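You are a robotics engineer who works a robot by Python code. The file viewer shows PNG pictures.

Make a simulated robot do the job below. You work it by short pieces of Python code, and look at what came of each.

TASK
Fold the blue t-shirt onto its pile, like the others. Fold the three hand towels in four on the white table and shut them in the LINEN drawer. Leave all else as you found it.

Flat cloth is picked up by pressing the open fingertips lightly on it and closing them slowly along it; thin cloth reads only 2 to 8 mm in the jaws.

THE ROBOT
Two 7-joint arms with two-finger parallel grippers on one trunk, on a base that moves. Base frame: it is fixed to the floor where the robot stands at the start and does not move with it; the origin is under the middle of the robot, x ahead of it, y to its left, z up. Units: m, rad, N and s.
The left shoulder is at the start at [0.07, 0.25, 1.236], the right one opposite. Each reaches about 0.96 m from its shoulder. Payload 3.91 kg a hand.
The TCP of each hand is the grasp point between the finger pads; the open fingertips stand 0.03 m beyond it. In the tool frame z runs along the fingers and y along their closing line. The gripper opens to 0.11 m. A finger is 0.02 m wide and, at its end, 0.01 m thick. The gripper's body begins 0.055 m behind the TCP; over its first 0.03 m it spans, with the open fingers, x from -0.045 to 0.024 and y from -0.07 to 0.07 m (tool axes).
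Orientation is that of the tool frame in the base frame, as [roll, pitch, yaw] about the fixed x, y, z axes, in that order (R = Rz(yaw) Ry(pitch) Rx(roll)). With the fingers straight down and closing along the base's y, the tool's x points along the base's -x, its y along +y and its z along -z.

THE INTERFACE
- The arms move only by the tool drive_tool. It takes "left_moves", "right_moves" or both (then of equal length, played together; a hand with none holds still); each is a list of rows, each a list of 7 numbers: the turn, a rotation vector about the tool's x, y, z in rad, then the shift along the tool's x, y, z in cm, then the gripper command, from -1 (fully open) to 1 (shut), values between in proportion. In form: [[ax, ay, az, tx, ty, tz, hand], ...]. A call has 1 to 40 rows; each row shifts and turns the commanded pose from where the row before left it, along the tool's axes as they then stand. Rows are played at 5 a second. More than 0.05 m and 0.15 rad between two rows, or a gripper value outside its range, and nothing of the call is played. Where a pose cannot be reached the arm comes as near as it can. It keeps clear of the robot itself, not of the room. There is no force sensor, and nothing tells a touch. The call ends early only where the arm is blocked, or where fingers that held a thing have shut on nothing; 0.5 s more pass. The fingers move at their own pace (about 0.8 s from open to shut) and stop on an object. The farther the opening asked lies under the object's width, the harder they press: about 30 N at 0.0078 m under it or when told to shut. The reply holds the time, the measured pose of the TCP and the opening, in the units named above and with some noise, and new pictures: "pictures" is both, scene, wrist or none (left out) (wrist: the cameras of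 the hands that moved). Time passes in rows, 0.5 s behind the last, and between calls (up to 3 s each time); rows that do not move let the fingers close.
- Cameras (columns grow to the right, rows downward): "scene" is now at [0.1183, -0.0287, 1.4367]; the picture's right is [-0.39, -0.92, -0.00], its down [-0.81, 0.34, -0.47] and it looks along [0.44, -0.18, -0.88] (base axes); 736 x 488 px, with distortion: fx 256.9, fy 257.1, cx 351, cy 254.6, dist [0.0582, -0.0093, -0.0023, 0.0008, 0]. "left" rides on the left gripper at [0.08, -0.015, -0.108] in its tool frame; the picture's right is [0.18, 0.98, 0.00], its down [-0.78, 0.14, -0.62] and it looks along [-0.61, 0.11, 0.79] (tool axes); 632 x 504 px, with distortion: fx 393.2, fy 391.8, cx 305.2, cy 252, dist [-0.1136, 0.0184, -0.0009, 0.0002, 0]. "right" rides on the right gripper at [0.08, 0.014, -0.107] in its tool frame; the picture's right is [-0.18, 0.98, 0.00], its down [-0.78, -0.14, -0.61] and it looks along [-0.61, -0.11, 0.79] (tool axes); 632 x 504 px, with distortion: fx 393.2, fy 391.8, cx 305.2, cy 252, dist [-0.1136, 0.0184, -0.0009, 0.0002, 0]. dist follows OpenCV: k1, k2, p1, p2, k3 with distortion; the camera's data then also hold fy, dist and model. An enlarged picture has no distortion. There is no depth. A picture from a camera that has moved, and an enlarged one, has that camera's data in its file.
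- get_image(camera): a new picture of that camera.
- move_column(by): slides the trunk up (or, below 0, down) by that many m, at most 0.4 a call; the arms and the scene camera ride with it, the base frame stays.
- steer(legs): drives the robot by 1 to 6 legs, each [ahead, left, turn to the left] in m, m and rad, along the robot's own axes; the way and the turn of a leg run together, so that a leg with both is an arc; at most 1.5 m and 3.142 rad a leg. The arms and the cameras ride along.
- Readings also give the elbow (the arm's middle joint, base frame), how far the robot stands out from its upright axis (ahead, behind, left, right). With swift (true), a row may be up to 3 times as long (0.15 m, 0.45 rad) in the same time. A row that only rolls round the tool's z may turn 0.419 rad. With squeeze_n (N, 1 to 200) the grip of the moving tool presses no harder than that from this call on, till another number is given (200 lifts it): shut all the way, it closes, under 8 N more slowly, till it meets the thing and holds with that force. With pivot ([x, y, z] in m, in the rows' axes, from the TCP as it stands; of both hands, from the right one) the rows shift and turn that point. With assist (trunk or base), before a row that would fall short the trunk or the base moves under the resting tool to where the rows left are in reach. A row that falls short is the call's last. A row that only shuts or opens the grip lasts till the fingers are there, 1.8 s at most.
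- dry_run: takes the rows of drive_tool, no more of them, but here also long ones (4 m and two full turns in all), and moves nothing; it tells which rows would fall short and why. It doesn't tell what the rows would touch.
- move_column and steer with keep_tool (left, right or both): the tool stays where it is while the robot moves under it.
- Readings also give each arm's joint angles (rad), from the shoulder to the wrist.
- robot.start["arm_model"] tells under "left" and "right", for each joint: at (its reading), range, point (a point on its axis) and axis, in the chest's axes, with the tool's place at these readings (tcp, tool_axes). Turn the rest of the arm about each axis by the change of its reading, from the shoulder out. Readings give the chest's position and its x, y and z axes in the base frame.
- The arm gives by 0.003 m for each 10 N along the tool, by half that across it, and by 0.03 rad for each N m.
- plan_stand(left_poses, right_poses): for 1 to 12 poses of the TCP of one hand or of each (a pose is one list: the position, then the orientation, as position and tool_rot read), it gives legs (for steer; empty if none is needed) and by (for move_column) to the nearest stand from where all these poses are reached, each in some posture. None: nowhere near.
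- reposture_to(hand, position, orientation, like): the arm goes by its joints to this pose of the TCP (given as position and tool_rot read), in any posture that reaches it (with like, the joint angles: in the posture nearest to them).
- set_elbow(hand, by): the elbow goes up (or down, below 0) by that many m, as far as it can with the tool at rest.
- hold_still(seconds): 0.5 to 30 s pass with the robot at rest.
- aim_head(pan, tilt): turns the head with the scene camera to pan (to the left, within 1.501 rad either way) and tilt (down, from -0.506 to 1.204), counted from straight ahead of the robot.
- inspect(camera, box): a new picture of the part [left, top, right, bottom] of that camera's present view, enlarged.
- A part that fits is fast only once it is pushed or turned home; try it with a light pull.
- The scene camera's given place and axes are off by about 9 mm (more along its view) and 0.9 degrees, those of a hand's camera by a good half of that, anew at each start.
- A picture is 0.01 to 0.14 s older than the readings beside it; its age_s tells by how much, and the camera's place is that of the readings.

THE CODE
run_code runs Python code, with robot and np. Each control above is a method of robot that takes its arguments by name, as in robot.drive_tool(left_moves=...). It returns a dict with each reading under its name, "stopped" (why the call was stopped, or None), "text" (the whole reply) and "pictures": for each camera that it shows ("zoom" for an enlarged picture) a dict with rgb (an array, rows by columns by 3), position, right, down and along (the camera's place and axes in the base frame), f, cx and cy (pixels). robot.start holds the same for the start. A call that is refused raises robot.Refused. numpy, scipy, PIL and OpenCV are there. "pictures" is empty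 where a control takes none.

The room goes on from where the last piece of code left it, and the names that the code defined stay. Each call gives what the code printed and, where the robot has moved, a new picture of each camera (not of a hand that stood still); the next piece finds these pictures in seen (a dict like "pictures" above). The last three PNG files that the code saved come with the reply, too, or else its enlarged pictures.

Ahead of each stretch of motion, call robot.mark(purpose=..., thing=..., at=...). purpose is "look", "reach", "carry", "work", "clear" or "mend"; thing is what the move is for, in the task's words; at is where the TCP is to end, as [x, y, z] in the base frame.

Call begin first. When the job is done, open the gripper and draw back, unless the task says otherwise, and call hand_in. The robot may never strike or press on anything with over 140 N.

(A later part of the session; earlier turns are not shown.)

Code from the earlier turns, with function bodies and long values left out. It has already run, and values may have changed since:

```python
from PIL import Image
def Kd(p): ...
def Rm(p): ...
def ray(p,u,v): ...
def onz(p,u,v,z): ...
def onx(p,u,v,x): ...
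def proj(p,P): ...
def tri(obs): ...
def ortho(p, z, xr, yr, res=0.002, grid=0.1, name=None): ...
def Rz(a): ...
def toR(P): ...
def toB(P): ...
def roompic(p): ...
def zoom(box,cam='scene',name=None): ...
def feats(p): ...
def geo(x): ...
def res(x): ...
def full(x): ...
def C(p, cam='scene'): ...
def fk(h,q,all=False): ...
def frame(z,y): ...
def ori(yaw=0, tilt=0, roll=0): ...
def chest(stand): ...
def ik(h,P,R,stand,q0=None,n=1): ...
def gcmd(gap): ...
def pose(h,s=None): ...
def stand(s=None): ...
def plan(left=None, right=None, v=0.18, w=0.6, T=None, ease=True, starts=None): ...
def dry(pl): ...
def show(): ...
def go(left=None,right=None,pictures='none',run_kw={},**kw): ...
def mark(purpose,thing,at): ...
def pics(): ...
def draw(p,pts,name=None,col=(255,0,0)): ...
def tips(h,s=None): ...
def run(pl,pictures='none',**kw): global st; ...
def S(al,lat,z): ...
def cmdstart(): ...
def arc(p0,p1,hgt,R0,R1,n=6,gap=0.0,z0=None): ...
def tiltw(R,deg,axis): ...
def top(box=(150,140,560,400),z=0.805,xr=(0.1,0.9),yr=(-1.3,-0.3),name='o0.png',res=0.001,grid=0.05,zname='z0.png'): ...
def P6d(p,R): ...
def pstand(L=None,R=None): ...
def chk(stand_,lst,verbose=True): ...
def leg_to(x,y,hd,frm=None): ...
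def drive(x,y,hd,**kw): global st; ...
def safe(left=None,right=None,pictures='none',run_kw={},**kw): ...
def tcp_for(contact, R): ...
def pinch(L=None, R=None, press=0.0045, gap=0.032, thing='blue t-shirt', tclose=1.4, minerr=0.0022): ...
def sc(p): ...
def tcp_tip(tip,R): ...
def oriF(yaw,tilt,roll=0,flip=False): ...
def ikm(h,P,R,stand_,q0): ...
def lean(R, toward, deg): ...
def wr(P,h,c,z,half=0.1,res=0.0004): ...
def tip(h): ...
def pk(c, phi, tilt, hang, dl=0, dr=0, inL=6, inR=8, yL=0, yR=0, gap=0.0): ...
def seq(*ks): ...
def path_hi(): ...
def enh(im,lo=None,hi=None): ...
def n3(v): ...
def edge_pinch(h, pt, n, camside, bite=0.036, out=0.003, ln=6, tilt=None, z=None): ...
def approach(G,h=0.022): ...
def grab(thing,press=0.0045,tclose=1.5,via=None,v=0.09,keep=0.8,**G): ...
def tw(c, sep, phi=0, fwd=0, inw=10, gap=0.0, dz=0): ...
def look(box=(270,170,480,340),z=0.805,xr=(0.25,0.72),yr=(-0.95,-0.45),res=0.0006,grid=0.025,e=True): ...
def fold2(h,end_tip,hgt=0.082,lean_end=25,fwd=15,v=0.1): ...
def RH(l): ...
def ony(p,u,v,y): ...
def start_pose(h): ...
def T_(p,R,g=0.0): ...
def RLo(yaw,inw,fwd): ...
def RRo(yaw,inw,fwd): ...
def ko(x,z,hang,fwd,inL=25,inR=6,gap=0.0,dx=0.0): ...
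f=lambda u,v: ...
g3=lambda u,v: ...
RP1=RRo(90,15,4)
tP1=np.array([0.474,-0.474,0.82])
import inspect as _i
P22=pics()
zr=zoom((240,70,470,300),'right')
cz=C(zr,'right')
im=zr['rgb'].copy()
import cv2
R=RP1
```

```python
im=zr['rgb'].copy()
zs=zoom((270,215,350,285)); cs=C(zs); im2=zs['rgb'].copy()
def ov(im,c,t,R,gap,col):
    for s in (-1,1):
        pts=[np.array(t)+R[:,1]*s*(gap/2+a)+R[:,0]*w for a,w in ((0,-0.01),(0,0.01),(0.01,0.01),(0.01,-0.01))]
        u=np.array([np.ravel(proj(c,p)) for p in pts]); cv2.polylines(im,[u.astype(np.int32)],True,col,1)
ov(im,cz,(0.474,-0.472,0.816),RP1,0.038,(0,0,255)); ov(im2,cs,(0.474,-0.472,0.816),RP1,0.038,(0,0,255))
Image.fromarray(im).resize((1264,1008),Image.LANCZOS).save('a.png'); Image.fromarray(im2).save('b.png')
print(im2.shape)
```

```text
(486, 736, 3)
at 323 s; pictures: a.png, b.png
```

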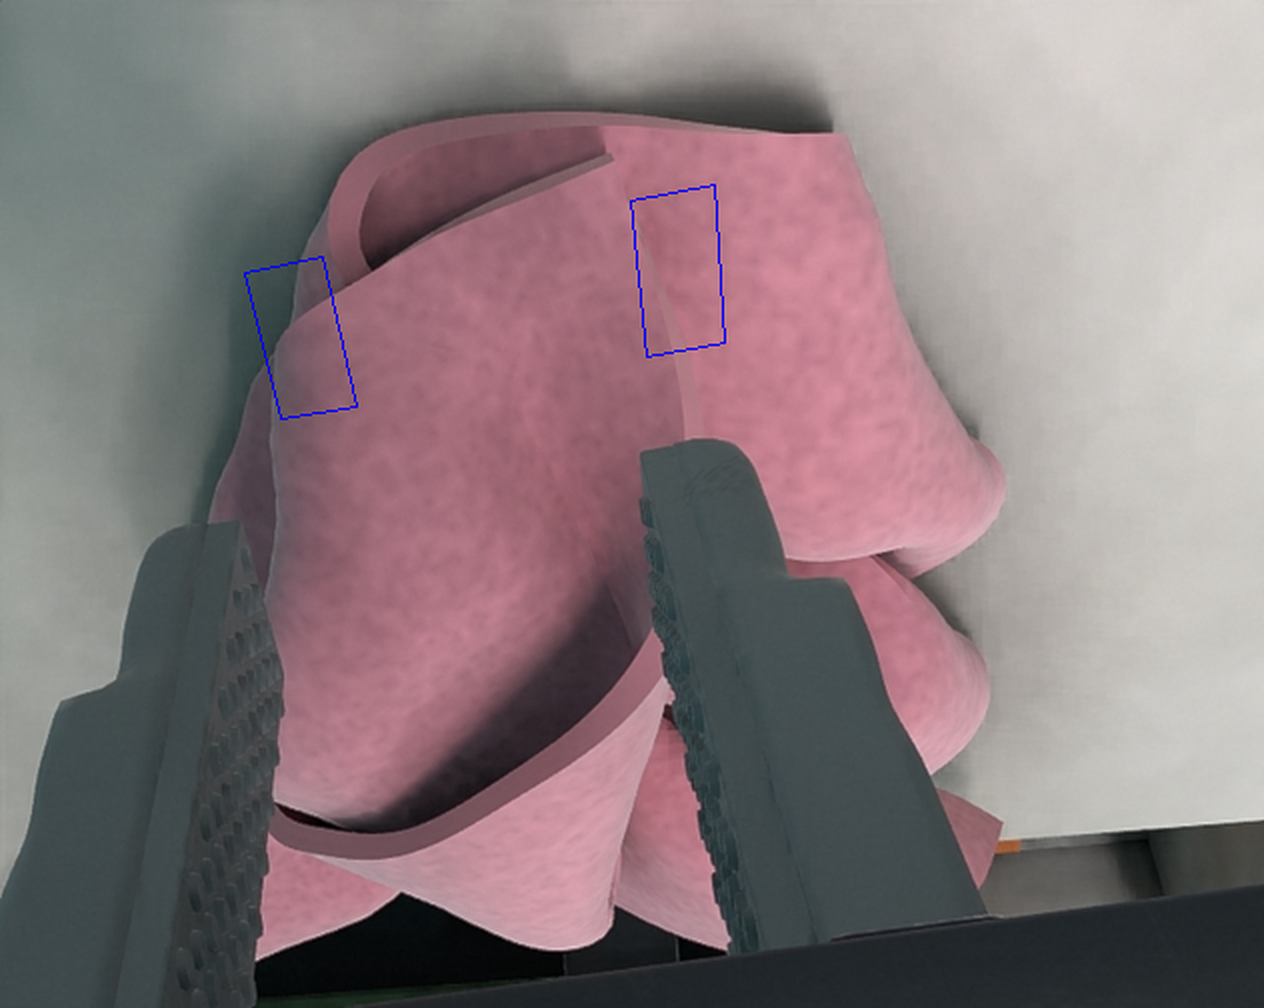

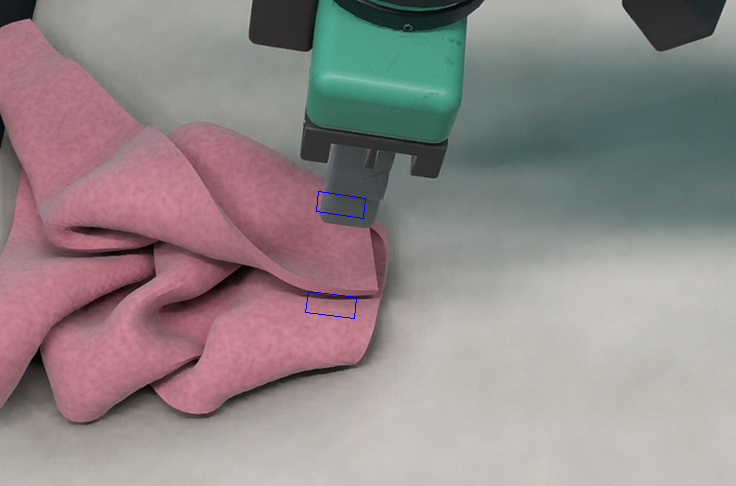

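```python
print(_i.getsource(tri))
zs2=zoom((290,235,335,275)); cs2=C(zs2); Image.fromarray(enh(zs2['rgb'])).save('b.png')
for nm,a,b in [('P1',(306,78),(378,291)),('lobe',(424,67),(360,363))]:
    print(nm,tri(cz,a,cs,b))
```

```text
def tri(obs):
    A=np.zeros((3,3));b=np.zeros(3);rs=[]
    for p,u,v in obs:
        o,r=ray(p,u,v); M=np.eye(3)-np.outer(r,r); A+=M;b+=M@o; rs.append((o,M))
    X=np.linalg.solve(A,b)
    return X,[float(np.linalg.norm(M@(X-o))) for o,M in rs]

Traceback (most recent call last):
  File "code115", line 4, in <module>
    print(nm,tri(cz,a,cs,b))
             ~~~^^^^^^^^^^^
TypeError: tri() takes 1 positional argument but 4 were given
at 323 s; pictures: b.png
```

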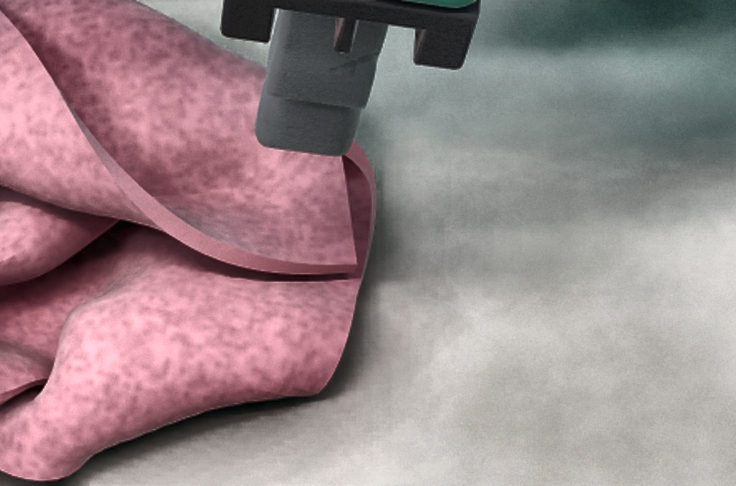

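```python
for nm,a,b in [('P1 top',(306,80),(356,264)),('lobe',(424,67),(322,393)),('shadow on lower',(302,63),(360,279)),('loop far',(178,80),(372,170))]:
    print(nm,tri([(cz,*a),(cs2,*b)]))
```

```text
P1 top (array([ 0.4568, -0.4903,  0.816 ]), [0.00043713810892170624, 0.00043713810892174034])
lobe (array([ 0.4284, -0.4829,  0.8051]), [0.0010418865175798454, 0.001041886517579929])
shadow on lower (array([ 0.4573, -0.4902,  0.8085]), [0.0005125280884054449, 0.0005125280884055338])
loop far (array([ 0.4871, -0.4913,  0.8102]), [5.697632606267218e-05, 5.697632606265224e-05])
at 323 s; pictures: none, as the robot has not moved
```

```python
RP1b=RRo(90,12,10)
tP1=np.array([0.4705,-0.474,0.8140])
mark('reach','pink hand towel',tcp_tip(tP1,RP1b))
r=safe(right=[T_(tP1+[-0.004,-0.003,0.022],RP1b,0.036),T_(tP1,RP1b,0.036)],v=0.08)
print(tip('right'))
zr=zoom((220,120,450,330),'right','a.png'); zs2=zoom((290,235,335,275),'scene','b.png')
```

```text
7 rows: every row is in reach
right rows 7 at [ 0.4652 -0.4798  0.8427] err mm [-0.2  0.4 -0.2] rot 0.001 gap 0.0359
[ 0.4703 -0.4736  0.8138]
at 325 s; pictures: scene, right, a.png, b.png
```

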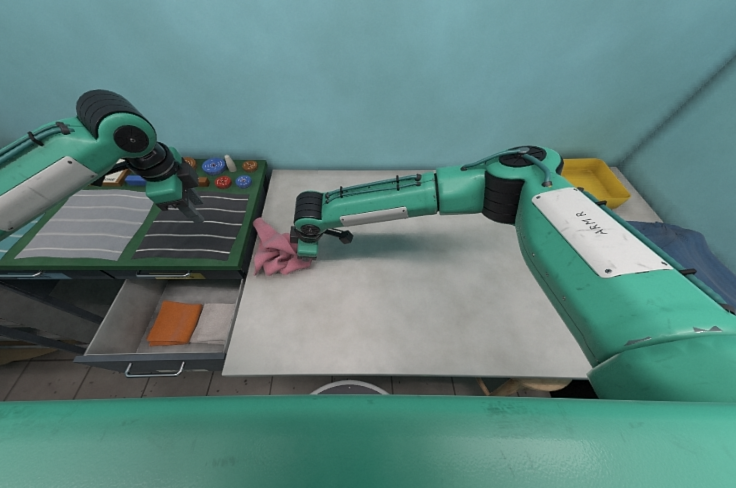

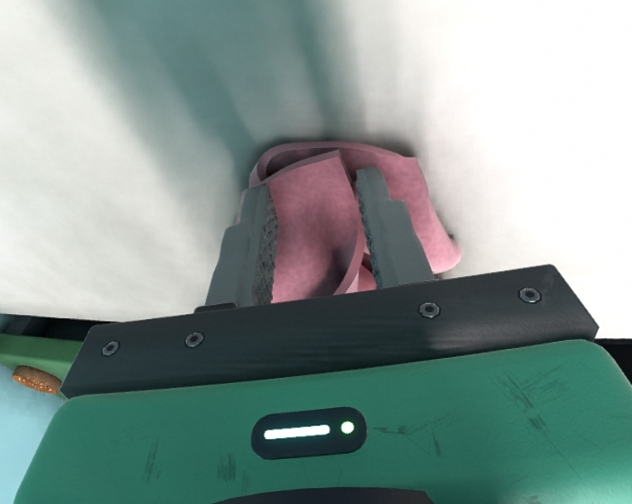

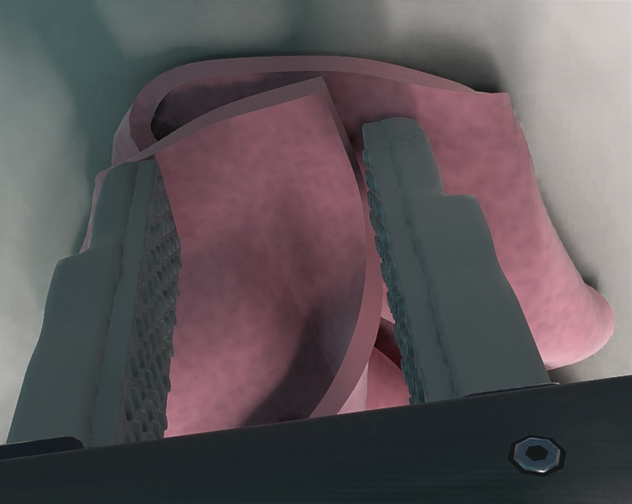

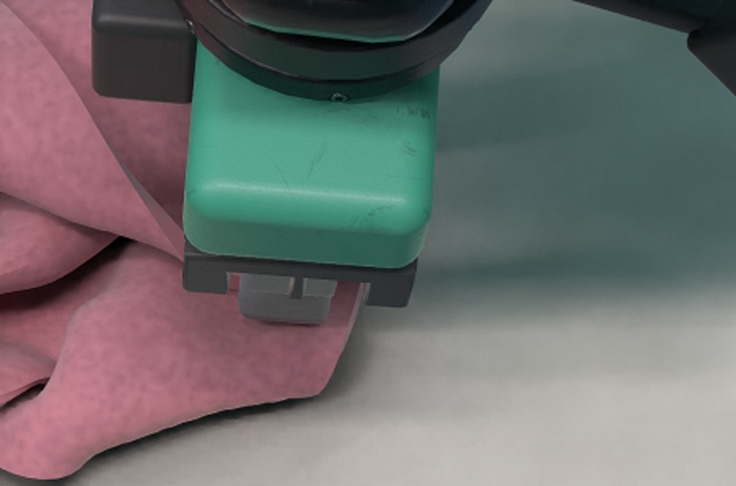

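```python
mark('work','pink hand towel',tcp_tip(tP1+[0.008,0,-0.002],RP1b))
r=go(right=[T_(tP1+[0.008,0,-0.002],RP1b,0.0),(None,None,0.0)],T=[1.5,0.3],ease=False,starts=cmdstart())
zr=zoom((220,120,450,330),'right','a.png')
```

```text
right rows 9 at [ 0.4731 -0.4805  0.8409] err mm [-0.3 -0.3  0. ] rot 0.003 gap 0.0
at 328 s; pictures: scene, right, a.png
```

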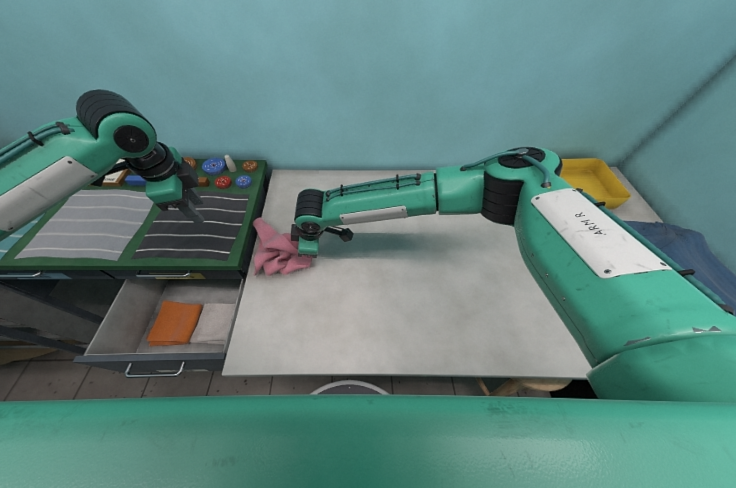

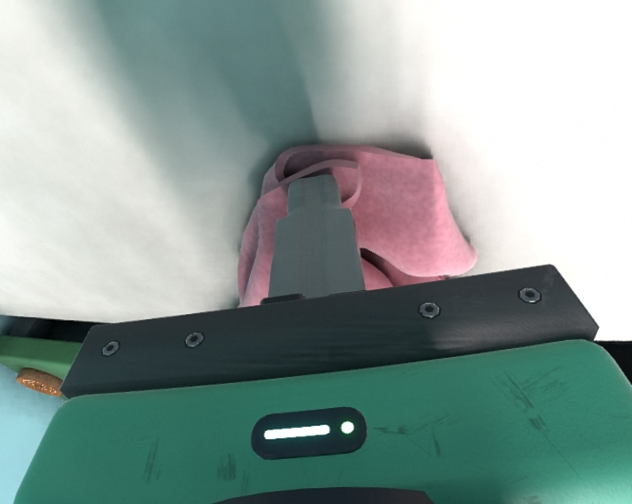

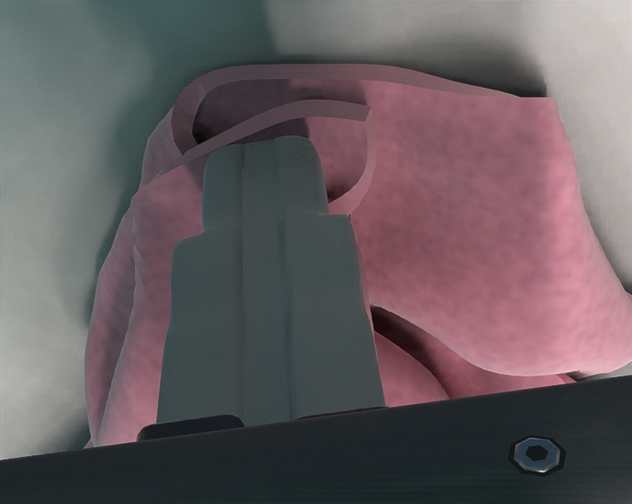

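```python
cur=np.array([(306,80),(320,108),(333,160),(340,215),(338,280),(326,325),(288,362),(240,397),(190,415),(140,403)],float)
dense=np.concatenate([np.linspace(cur[i],cur[i+1],30) for i in range(len(cur)-1)])
for u in [(356,264),(300,262),(250,252),(200,230),(160,200),(115,150),(75,100),(35,35)]:
    best=None
    for z in np.arange(0.80,0.86,0.0005):
        o,rr=ray(cs2,*u); p=o+rr*(z-o[2])/rr[2]; q=np.ravel(proj(cz,p)); d=np.min(np.linalg.norm(dense-q,axis=1))
        if best is None or d<best[0]: best=(d,p)
    print(u,best[0].round(1),best[1].round(4))
zs3=zoom((280,228,335,275),'scene'); Image.fromarray(enh(zs3['rgb'])).save('b.png')
zl=zoom((120,120,400,300),'left'); Image.fromarray(enh(zl['rgb'])).save('a.png')
```

```text
(356, 264) 4.1 [ 0.4564 -0.4907  0.816 ]
(300, 262) 0.9 [ 0.4531 -0.4786  0.822 ]
(250, 252) 0.3 [ 0.452 -0.468  0.828]
(200, 230) 0.3 [ 0.4526 -0.4577  0.8365]
(160, 200) 0.7 [ 0.4545 -0.45    0.846 ]
(115, 150) 0.5 [ 0.4631 -0.4402  0.8535]
(75, 100) 0.7 [ 0.4756 -0.4299  0.8555]
(35, 35) 0.8 [ 0.4944 -0.4181  0.855 ]
at 328 s; pictures: b.png, a.png
```

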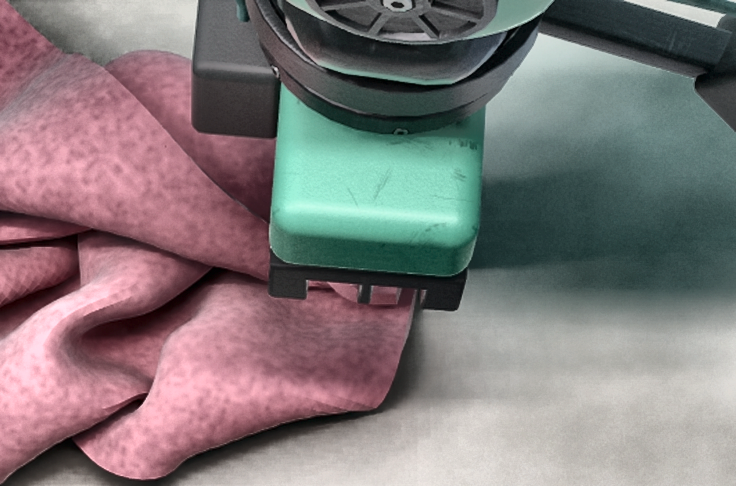

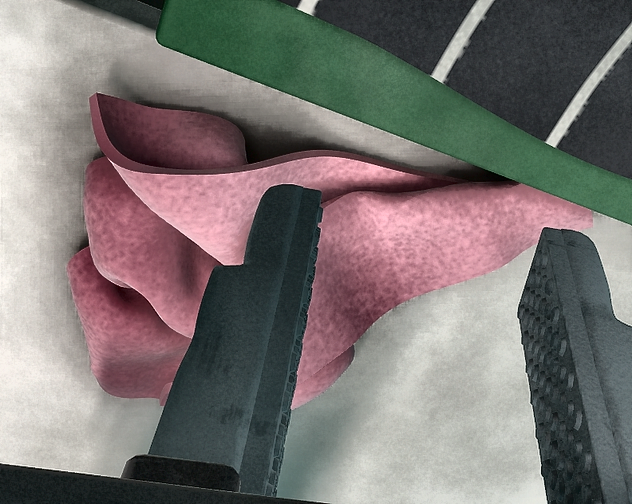

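```python
z1=zoom((265,140,405,270),'right'); Image.fromarray(enh(z1['rgb'])).resize((1264,1008),Image.LANCZOS).save('a.png')
z2=zoom((298,250,322,266),'scene'); Image.fromarray(enh(z2['rgb'])).save('b.png')
```

```text
at 328 s; pictures: a.png, b.png
```

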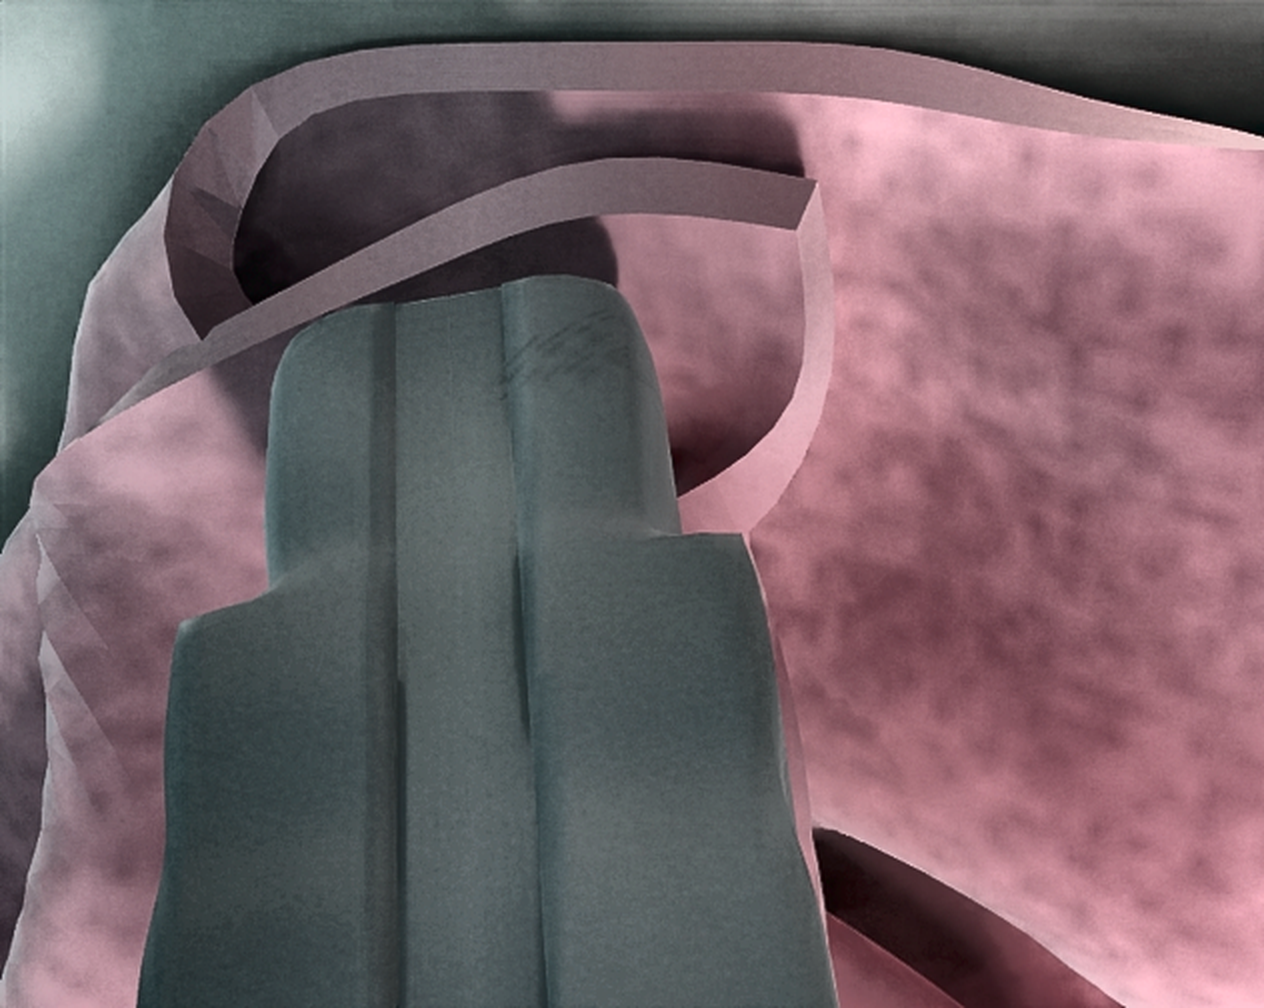

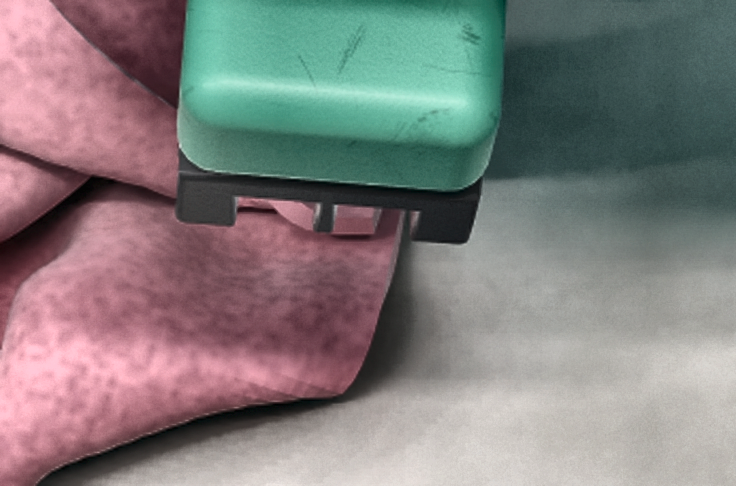

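```python
t=tP1+[0.004,0,0.022]
mark('mend','pink hand towel',tcp_tip(t,RP1b))
r=go(right=[T_(t,RP1b,0.0)],v=0.07,starts=cmdstart())
zr=zoom((220,90,450,300),'right','a.png'); zs2=zoom((280,228,335,275),'scene','b.png')
```

```text
right rows 4 at [ 0.4688 -0.48    0.8647] err mm [-0.6  0.2 -0.2] rot 0.003 gap 0.0
at 329 s; pictures: scene, right, a.png, b.png
```

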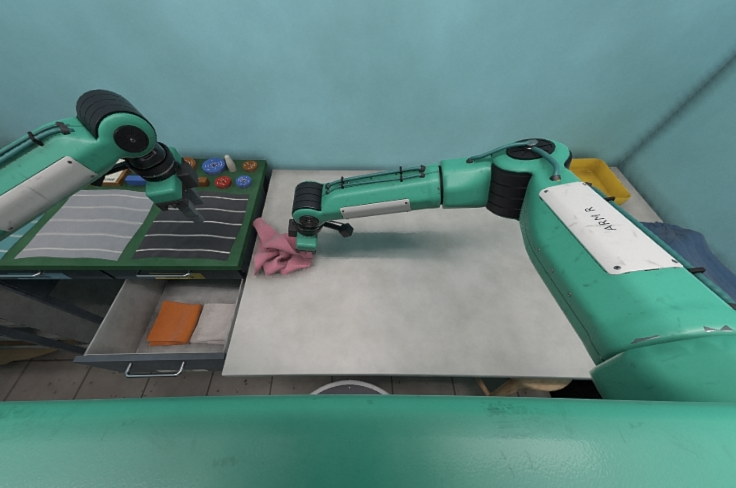

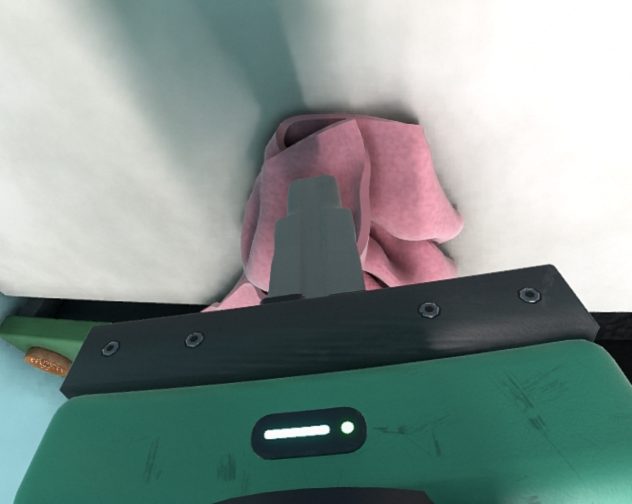

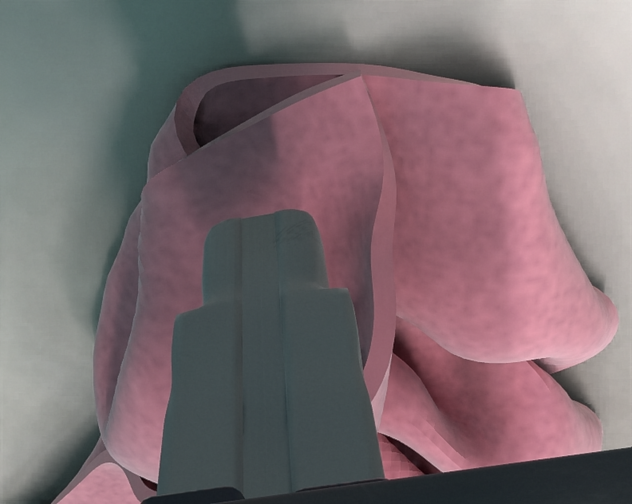

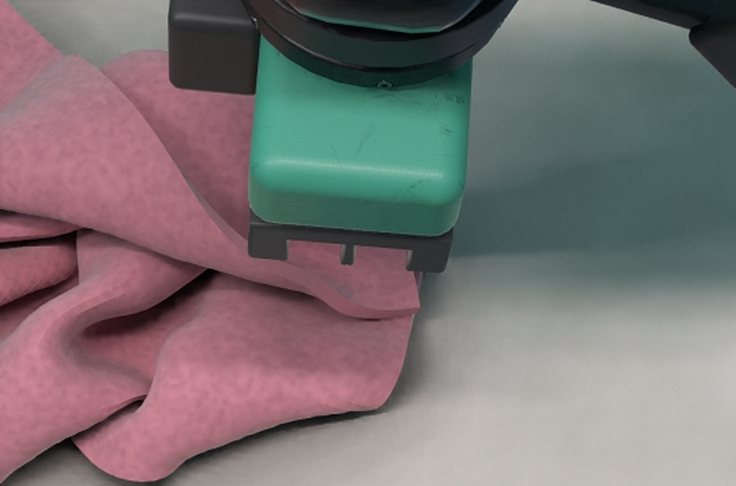

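```python
cz=C(zr,'right'); cs2=C(zs2)
print('corner',tri([(cz,362,77),(cs2,419,308)]))
cur=np.array([(362,77),(375,115),(383,170),(378,230),(372,290),(368,350),(362,380)],float)
dense=np.concatenate([np.linspace(cur[i],cur[i+1],30) for i in range(len(cur)-1)])
for u in [(419,308),(390,310),(360,306),(335,297),(310,284),(280,268),(245,243)]:
    best=None
    for z in np.arange(0.80,0.86,0.0005):
        o,rr=ray(cs2,*u); p=o+rr*(z-o[2])/rr[2]; q=np.ravel(proj(cz,p)); d=np.min(np.linalg.norm(dense-q,axis=1))
        if best is None or d<best[0]: best=(d,p)
    print(u,best[0].round(1),best[1].round(4))
RP1c=RRo(90,22,32); print(RP1c.round(2))
```

```text
corner (array([ 0.456 , -0.4928,  0.8112]), [0.00011235232454356475, 0.00011235232454355639])
(419, 308) 1.5 [ 0.456  -0.4928  0.811 ]
(390, 310) 0.6 [ 0.454  -0.4852  0.813 ]
(360, 306) 0.8 [ 0.4531 -0.4775  0.8165]
(335, 297) 0.4 [ 0.4538 -0.471   0.82  ]
(310, 284) 0.7 [ 0.4549 -0.4648  0.825 ]
(280, 268) 0.8 [ 0.4559 -0.4576  0.8315]
(245, 243) 0.3 [ 0.4574 -0.4497  0.8415]
[[ 0.2  -0.85  0.49]
 [-0.93  0.    0.37]
 [-0.32 -0.53 -0.79]]
at 329 s; pictures: none, as the robot has not moved
```

```python
t1=np.array([0.4635,-0.467,0.8225]); t2=t1+[0.016,0,0.001]
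mark('mend','pink hand towel',tcp_tip(t2,RP1c))
r=safe(right=[T_((0.452,-0.474,0.852),RP1c,0.04),T_(t1,RP1c,0.04),T_(t2,RP1c,0.04)],v=0.06,starts=cmdstart())
print(tip('right'))
zr=zoom((200,100,450,330),'right','a.png'); zs2=zoom((280,228,335,275),'scene','b.png')
```

```text
10 rows: every row is in reach
right rows 10 at [ 0.4644 -0.4783  0.8475] err mm [-0.4 -0.   0.4] rot 0.001 gap 0.04
[ 0.4791 -0.467   0.8239]
at 331 s; pictures: scene, right, a.png, b.png
```

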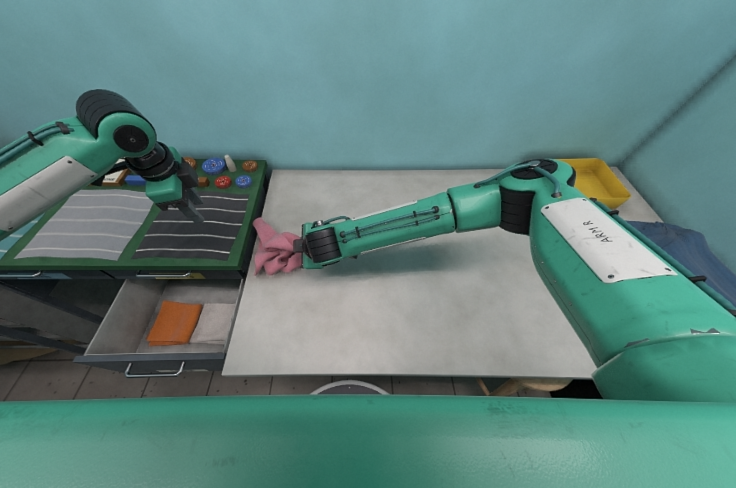

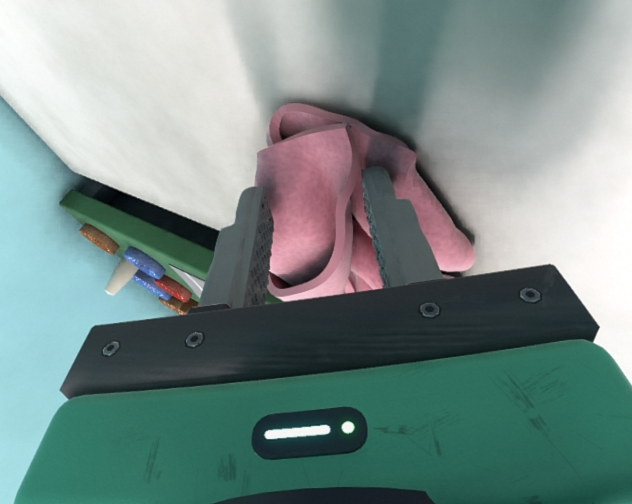

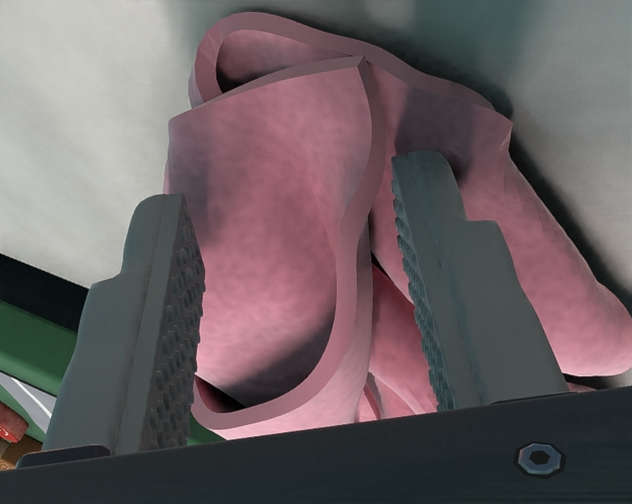

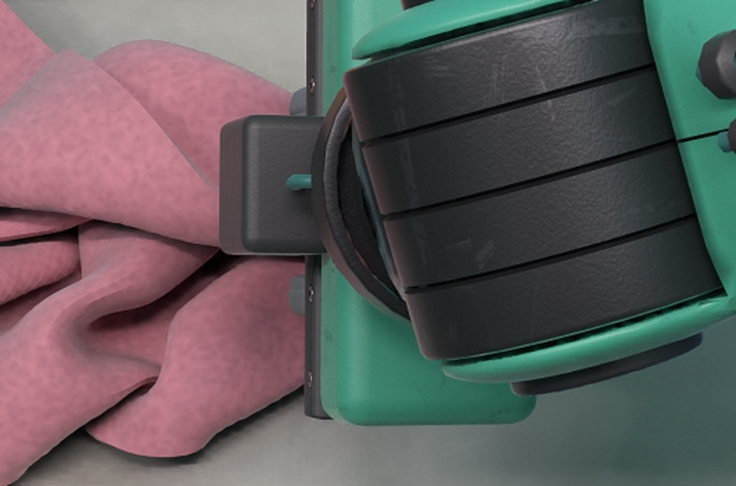

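```python
czn=C(zr,'right')
E=np.array([[0.456,-0.4928,0.811],[0.454,-0.4852,0.813],[0.4531,-0.4775,0.8165],[0.4538,-0.471,0.82],[0.4549,-0.4648,0.825],[0.4559,-0.4576,0.8315],[0.4574,-0.4497,0.8415]])
im=zr['rgb'].copy()
for d,col in (((0,0,0),(0,0,255)),((0.014,0,0),(0,255,0))):
    u=np.array([np.ravel(proj(czn,p+d)) for p in E]); cv2.polylines(im,[u.astype(np.int32)],False,col,1)
    for q in u: cv2.circle(im,(int(q[0]),int(q[1])),2,col,-1)
ov(im,czn,tip('right'),pose('right')[1],0.04,(255,255,0))
Image.fromarray(im).resize((1264,1008),Image.LANCZOS).save('a.png')
zl=zoom((130,200,290,320),'left'); Image.fromarray(enh(zl['rgb'])).save('b.png')
```

```text
at 331 s; pictures: a.png, b.png
```

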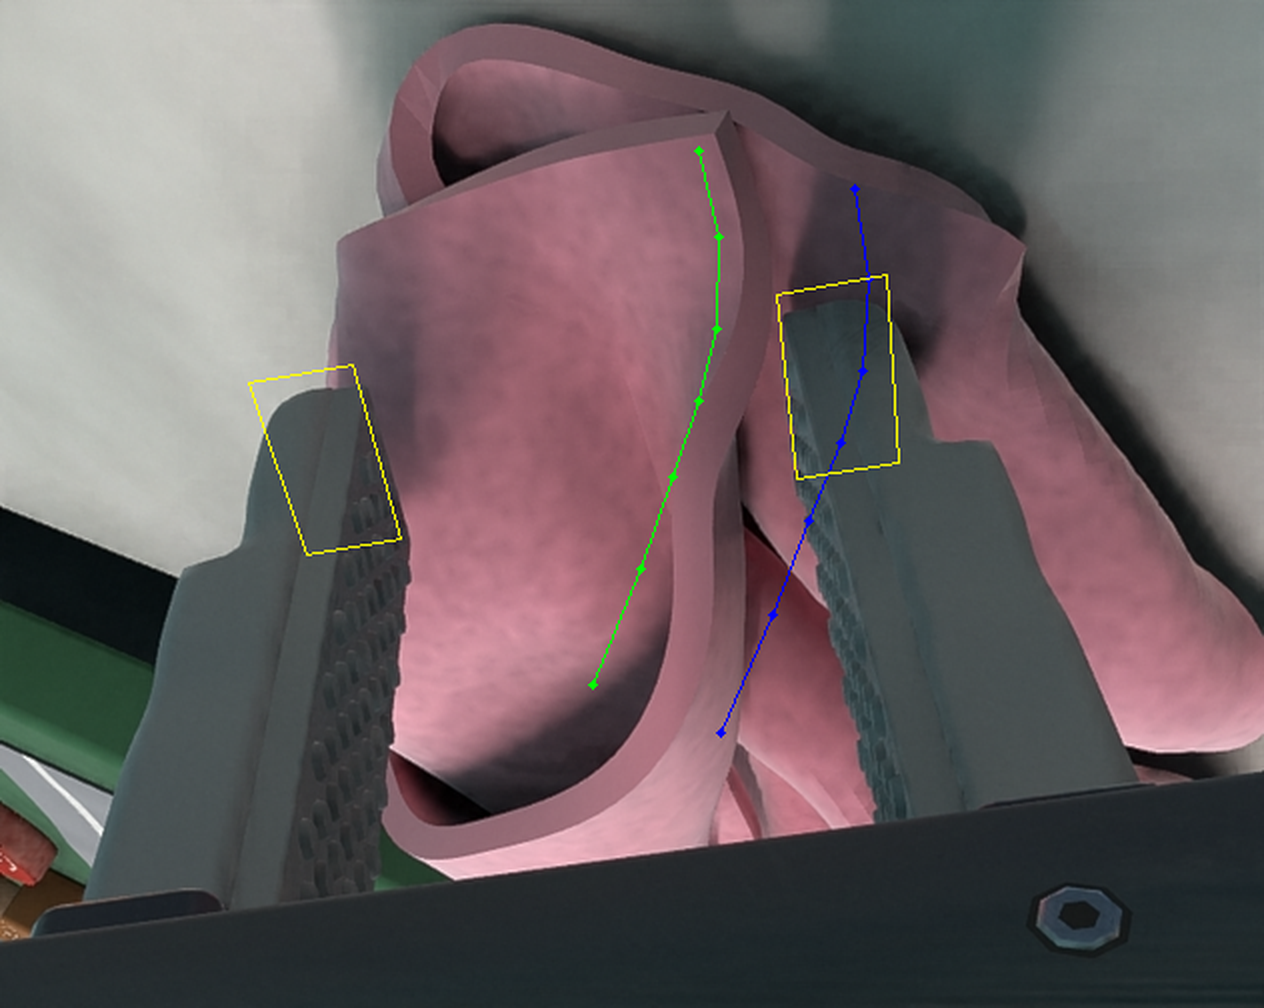

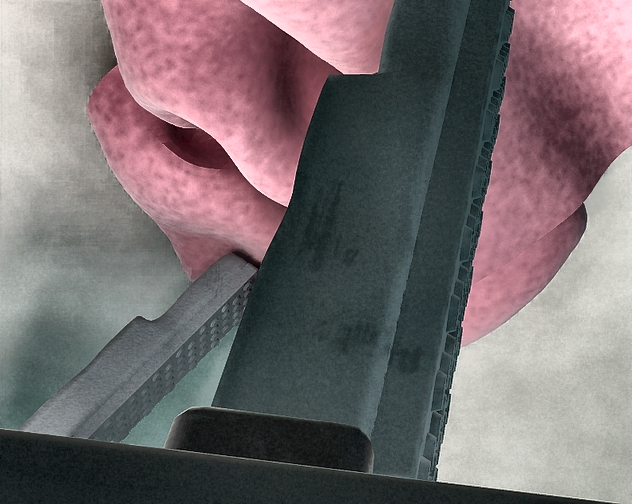

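```python
yv=RP1c[:,1]  # points to the near finger
near=np.array([0.470,-0.459,0.8175])
ta=near-yv*0.02; tb=near-yv*0.001
mark('mend','pink hand towel',tcp_tip(tb,RP1c))
r=safe(right=[T_(ta,RP1c,0.04)],v=0.04,starts=cmdstart())
zr=zoom((200,100,450,330),'right'); czn=C(zr,'right'); im=zr['rgb'].copy(); Image.fromarray(im).resize((1264,1008),Image.LANCZOS).save('a.png')
```

```text
4 rows: every row is in reach
right rows 4 at [ 0.4717 -0.4697  0.8518] err mm [-0.5  0.5  0.1] rot 0.001 gap 0.04
at 333 s; pictures: scene, right, a.png
```

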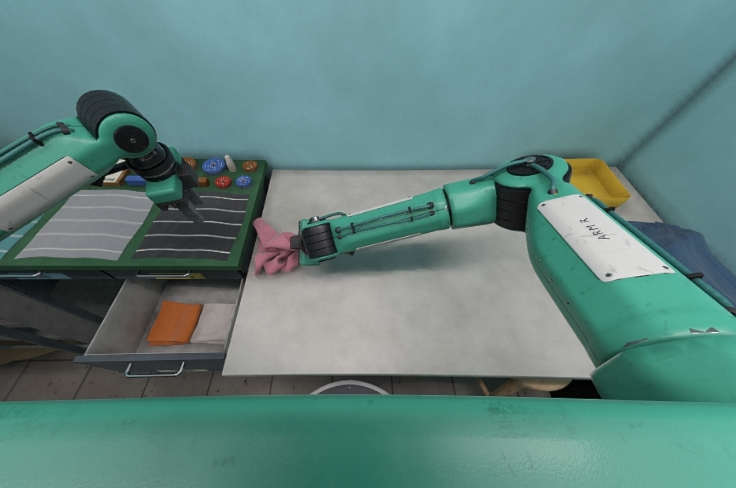

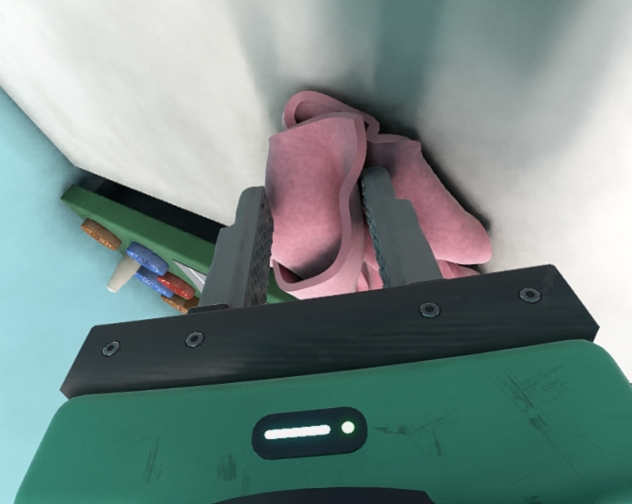

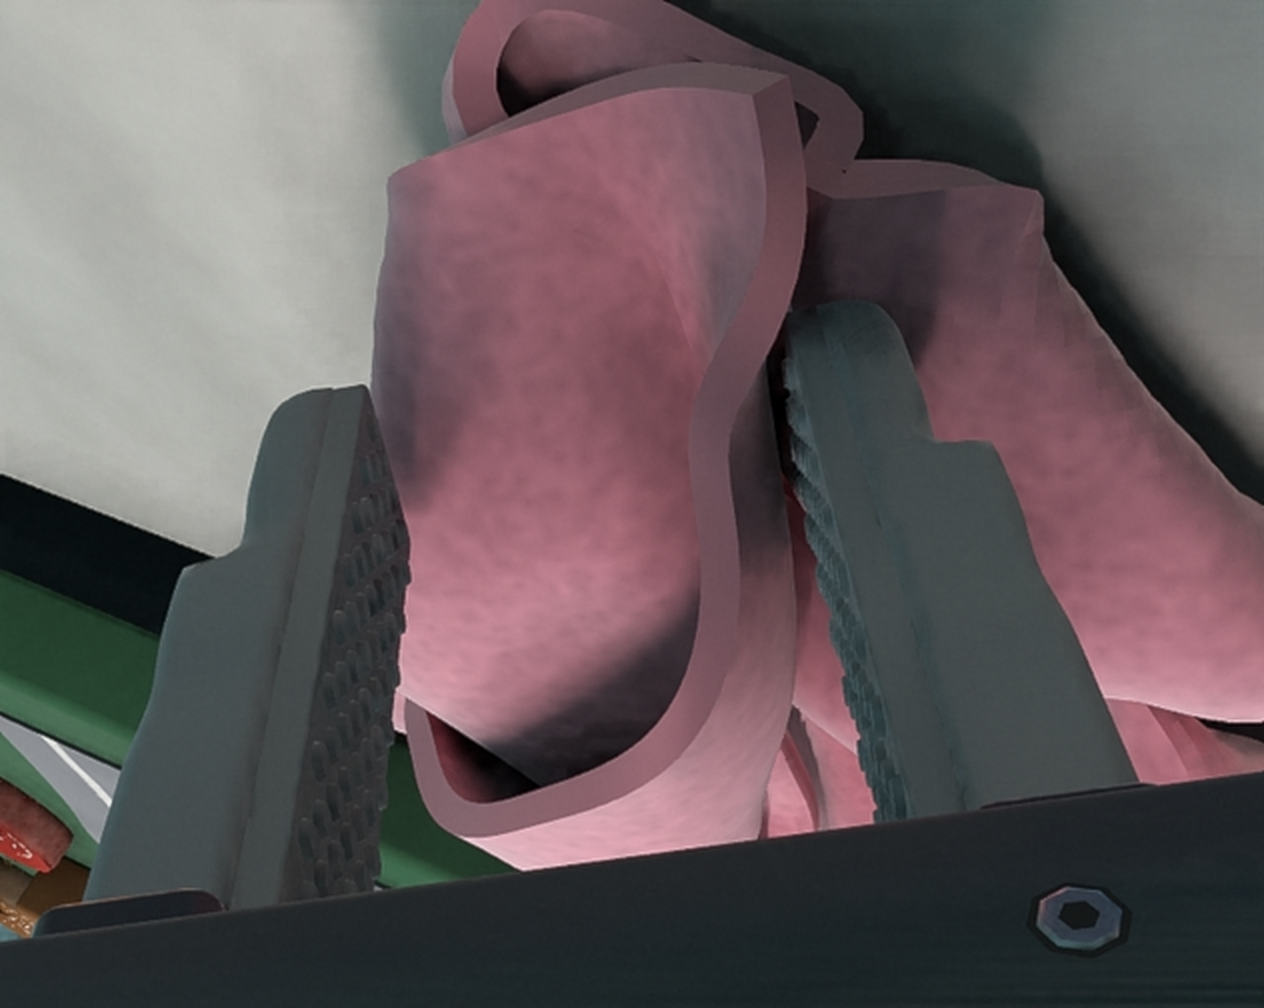

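```python
mark('work','pink hand towel',tcp_tip(tb,RP1c))
r=go(right=[T_(tb,RP1c,0.0),(None,None,0.0)],T=[1.4,0.3],ease=False,starts=cmdstart())
zr=zoom((200,80,450,310),'right'); Image.fromarray(zr['rgb']).resize((1264,1008),Image.LANCZOS).save('a.png')
```

```text
right rows 9 at [ 0.4559 -0.4698  0.8422] err mm [-0.2  0.5  0.6] rot 0.005 gap 0.0035
at 340 s; pictures: scene, right, a.png
```

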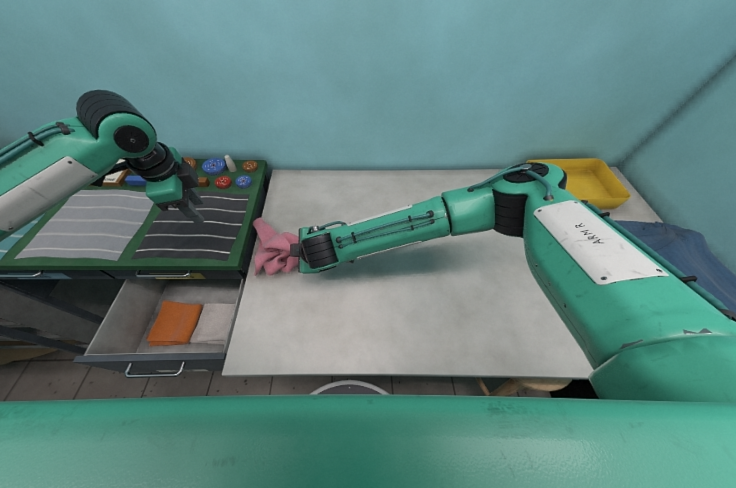

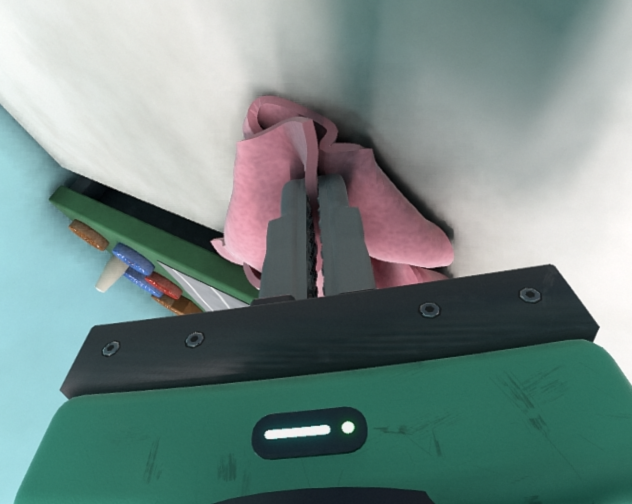

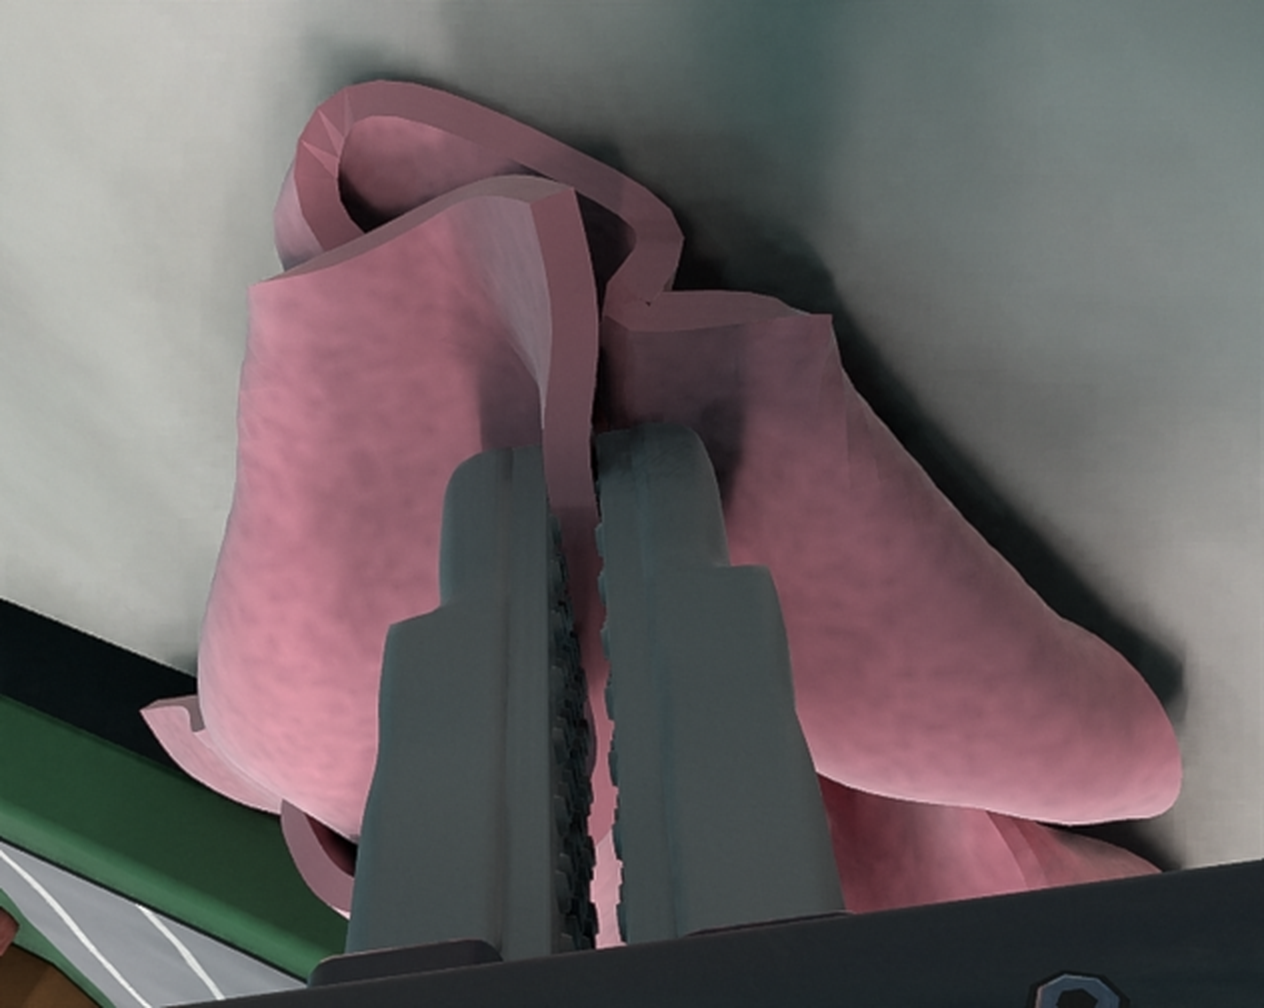

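```python
Rd=RRo(90,15,12)
mark('carry','pink hand towel',tcp_tip((0.455,-0.76,0.895),Rd))
r=safe(right=[T_((0.462,-0.485,0.865),RRo(90,20,25)),T_((0.455,-0.58,0.895),Rd),T_((0.455,-0.76,0.895),Rd)],v=0.14,starts=cmdstart())
zz=look(box=(230,170,450,350),z=0.805,xr=(0.28,0.72),yr=(-0.88,-0.32),res=0.0006)
```

```text
15 rows: every row is in reach
right rows 15 at [ 0.4483 -0.7681  0.9226] err mm [-0.6 -0.4 -0.7] rot 0.008 gap 0.0035
at 343 s; pictures: scene, right, o0.png
```

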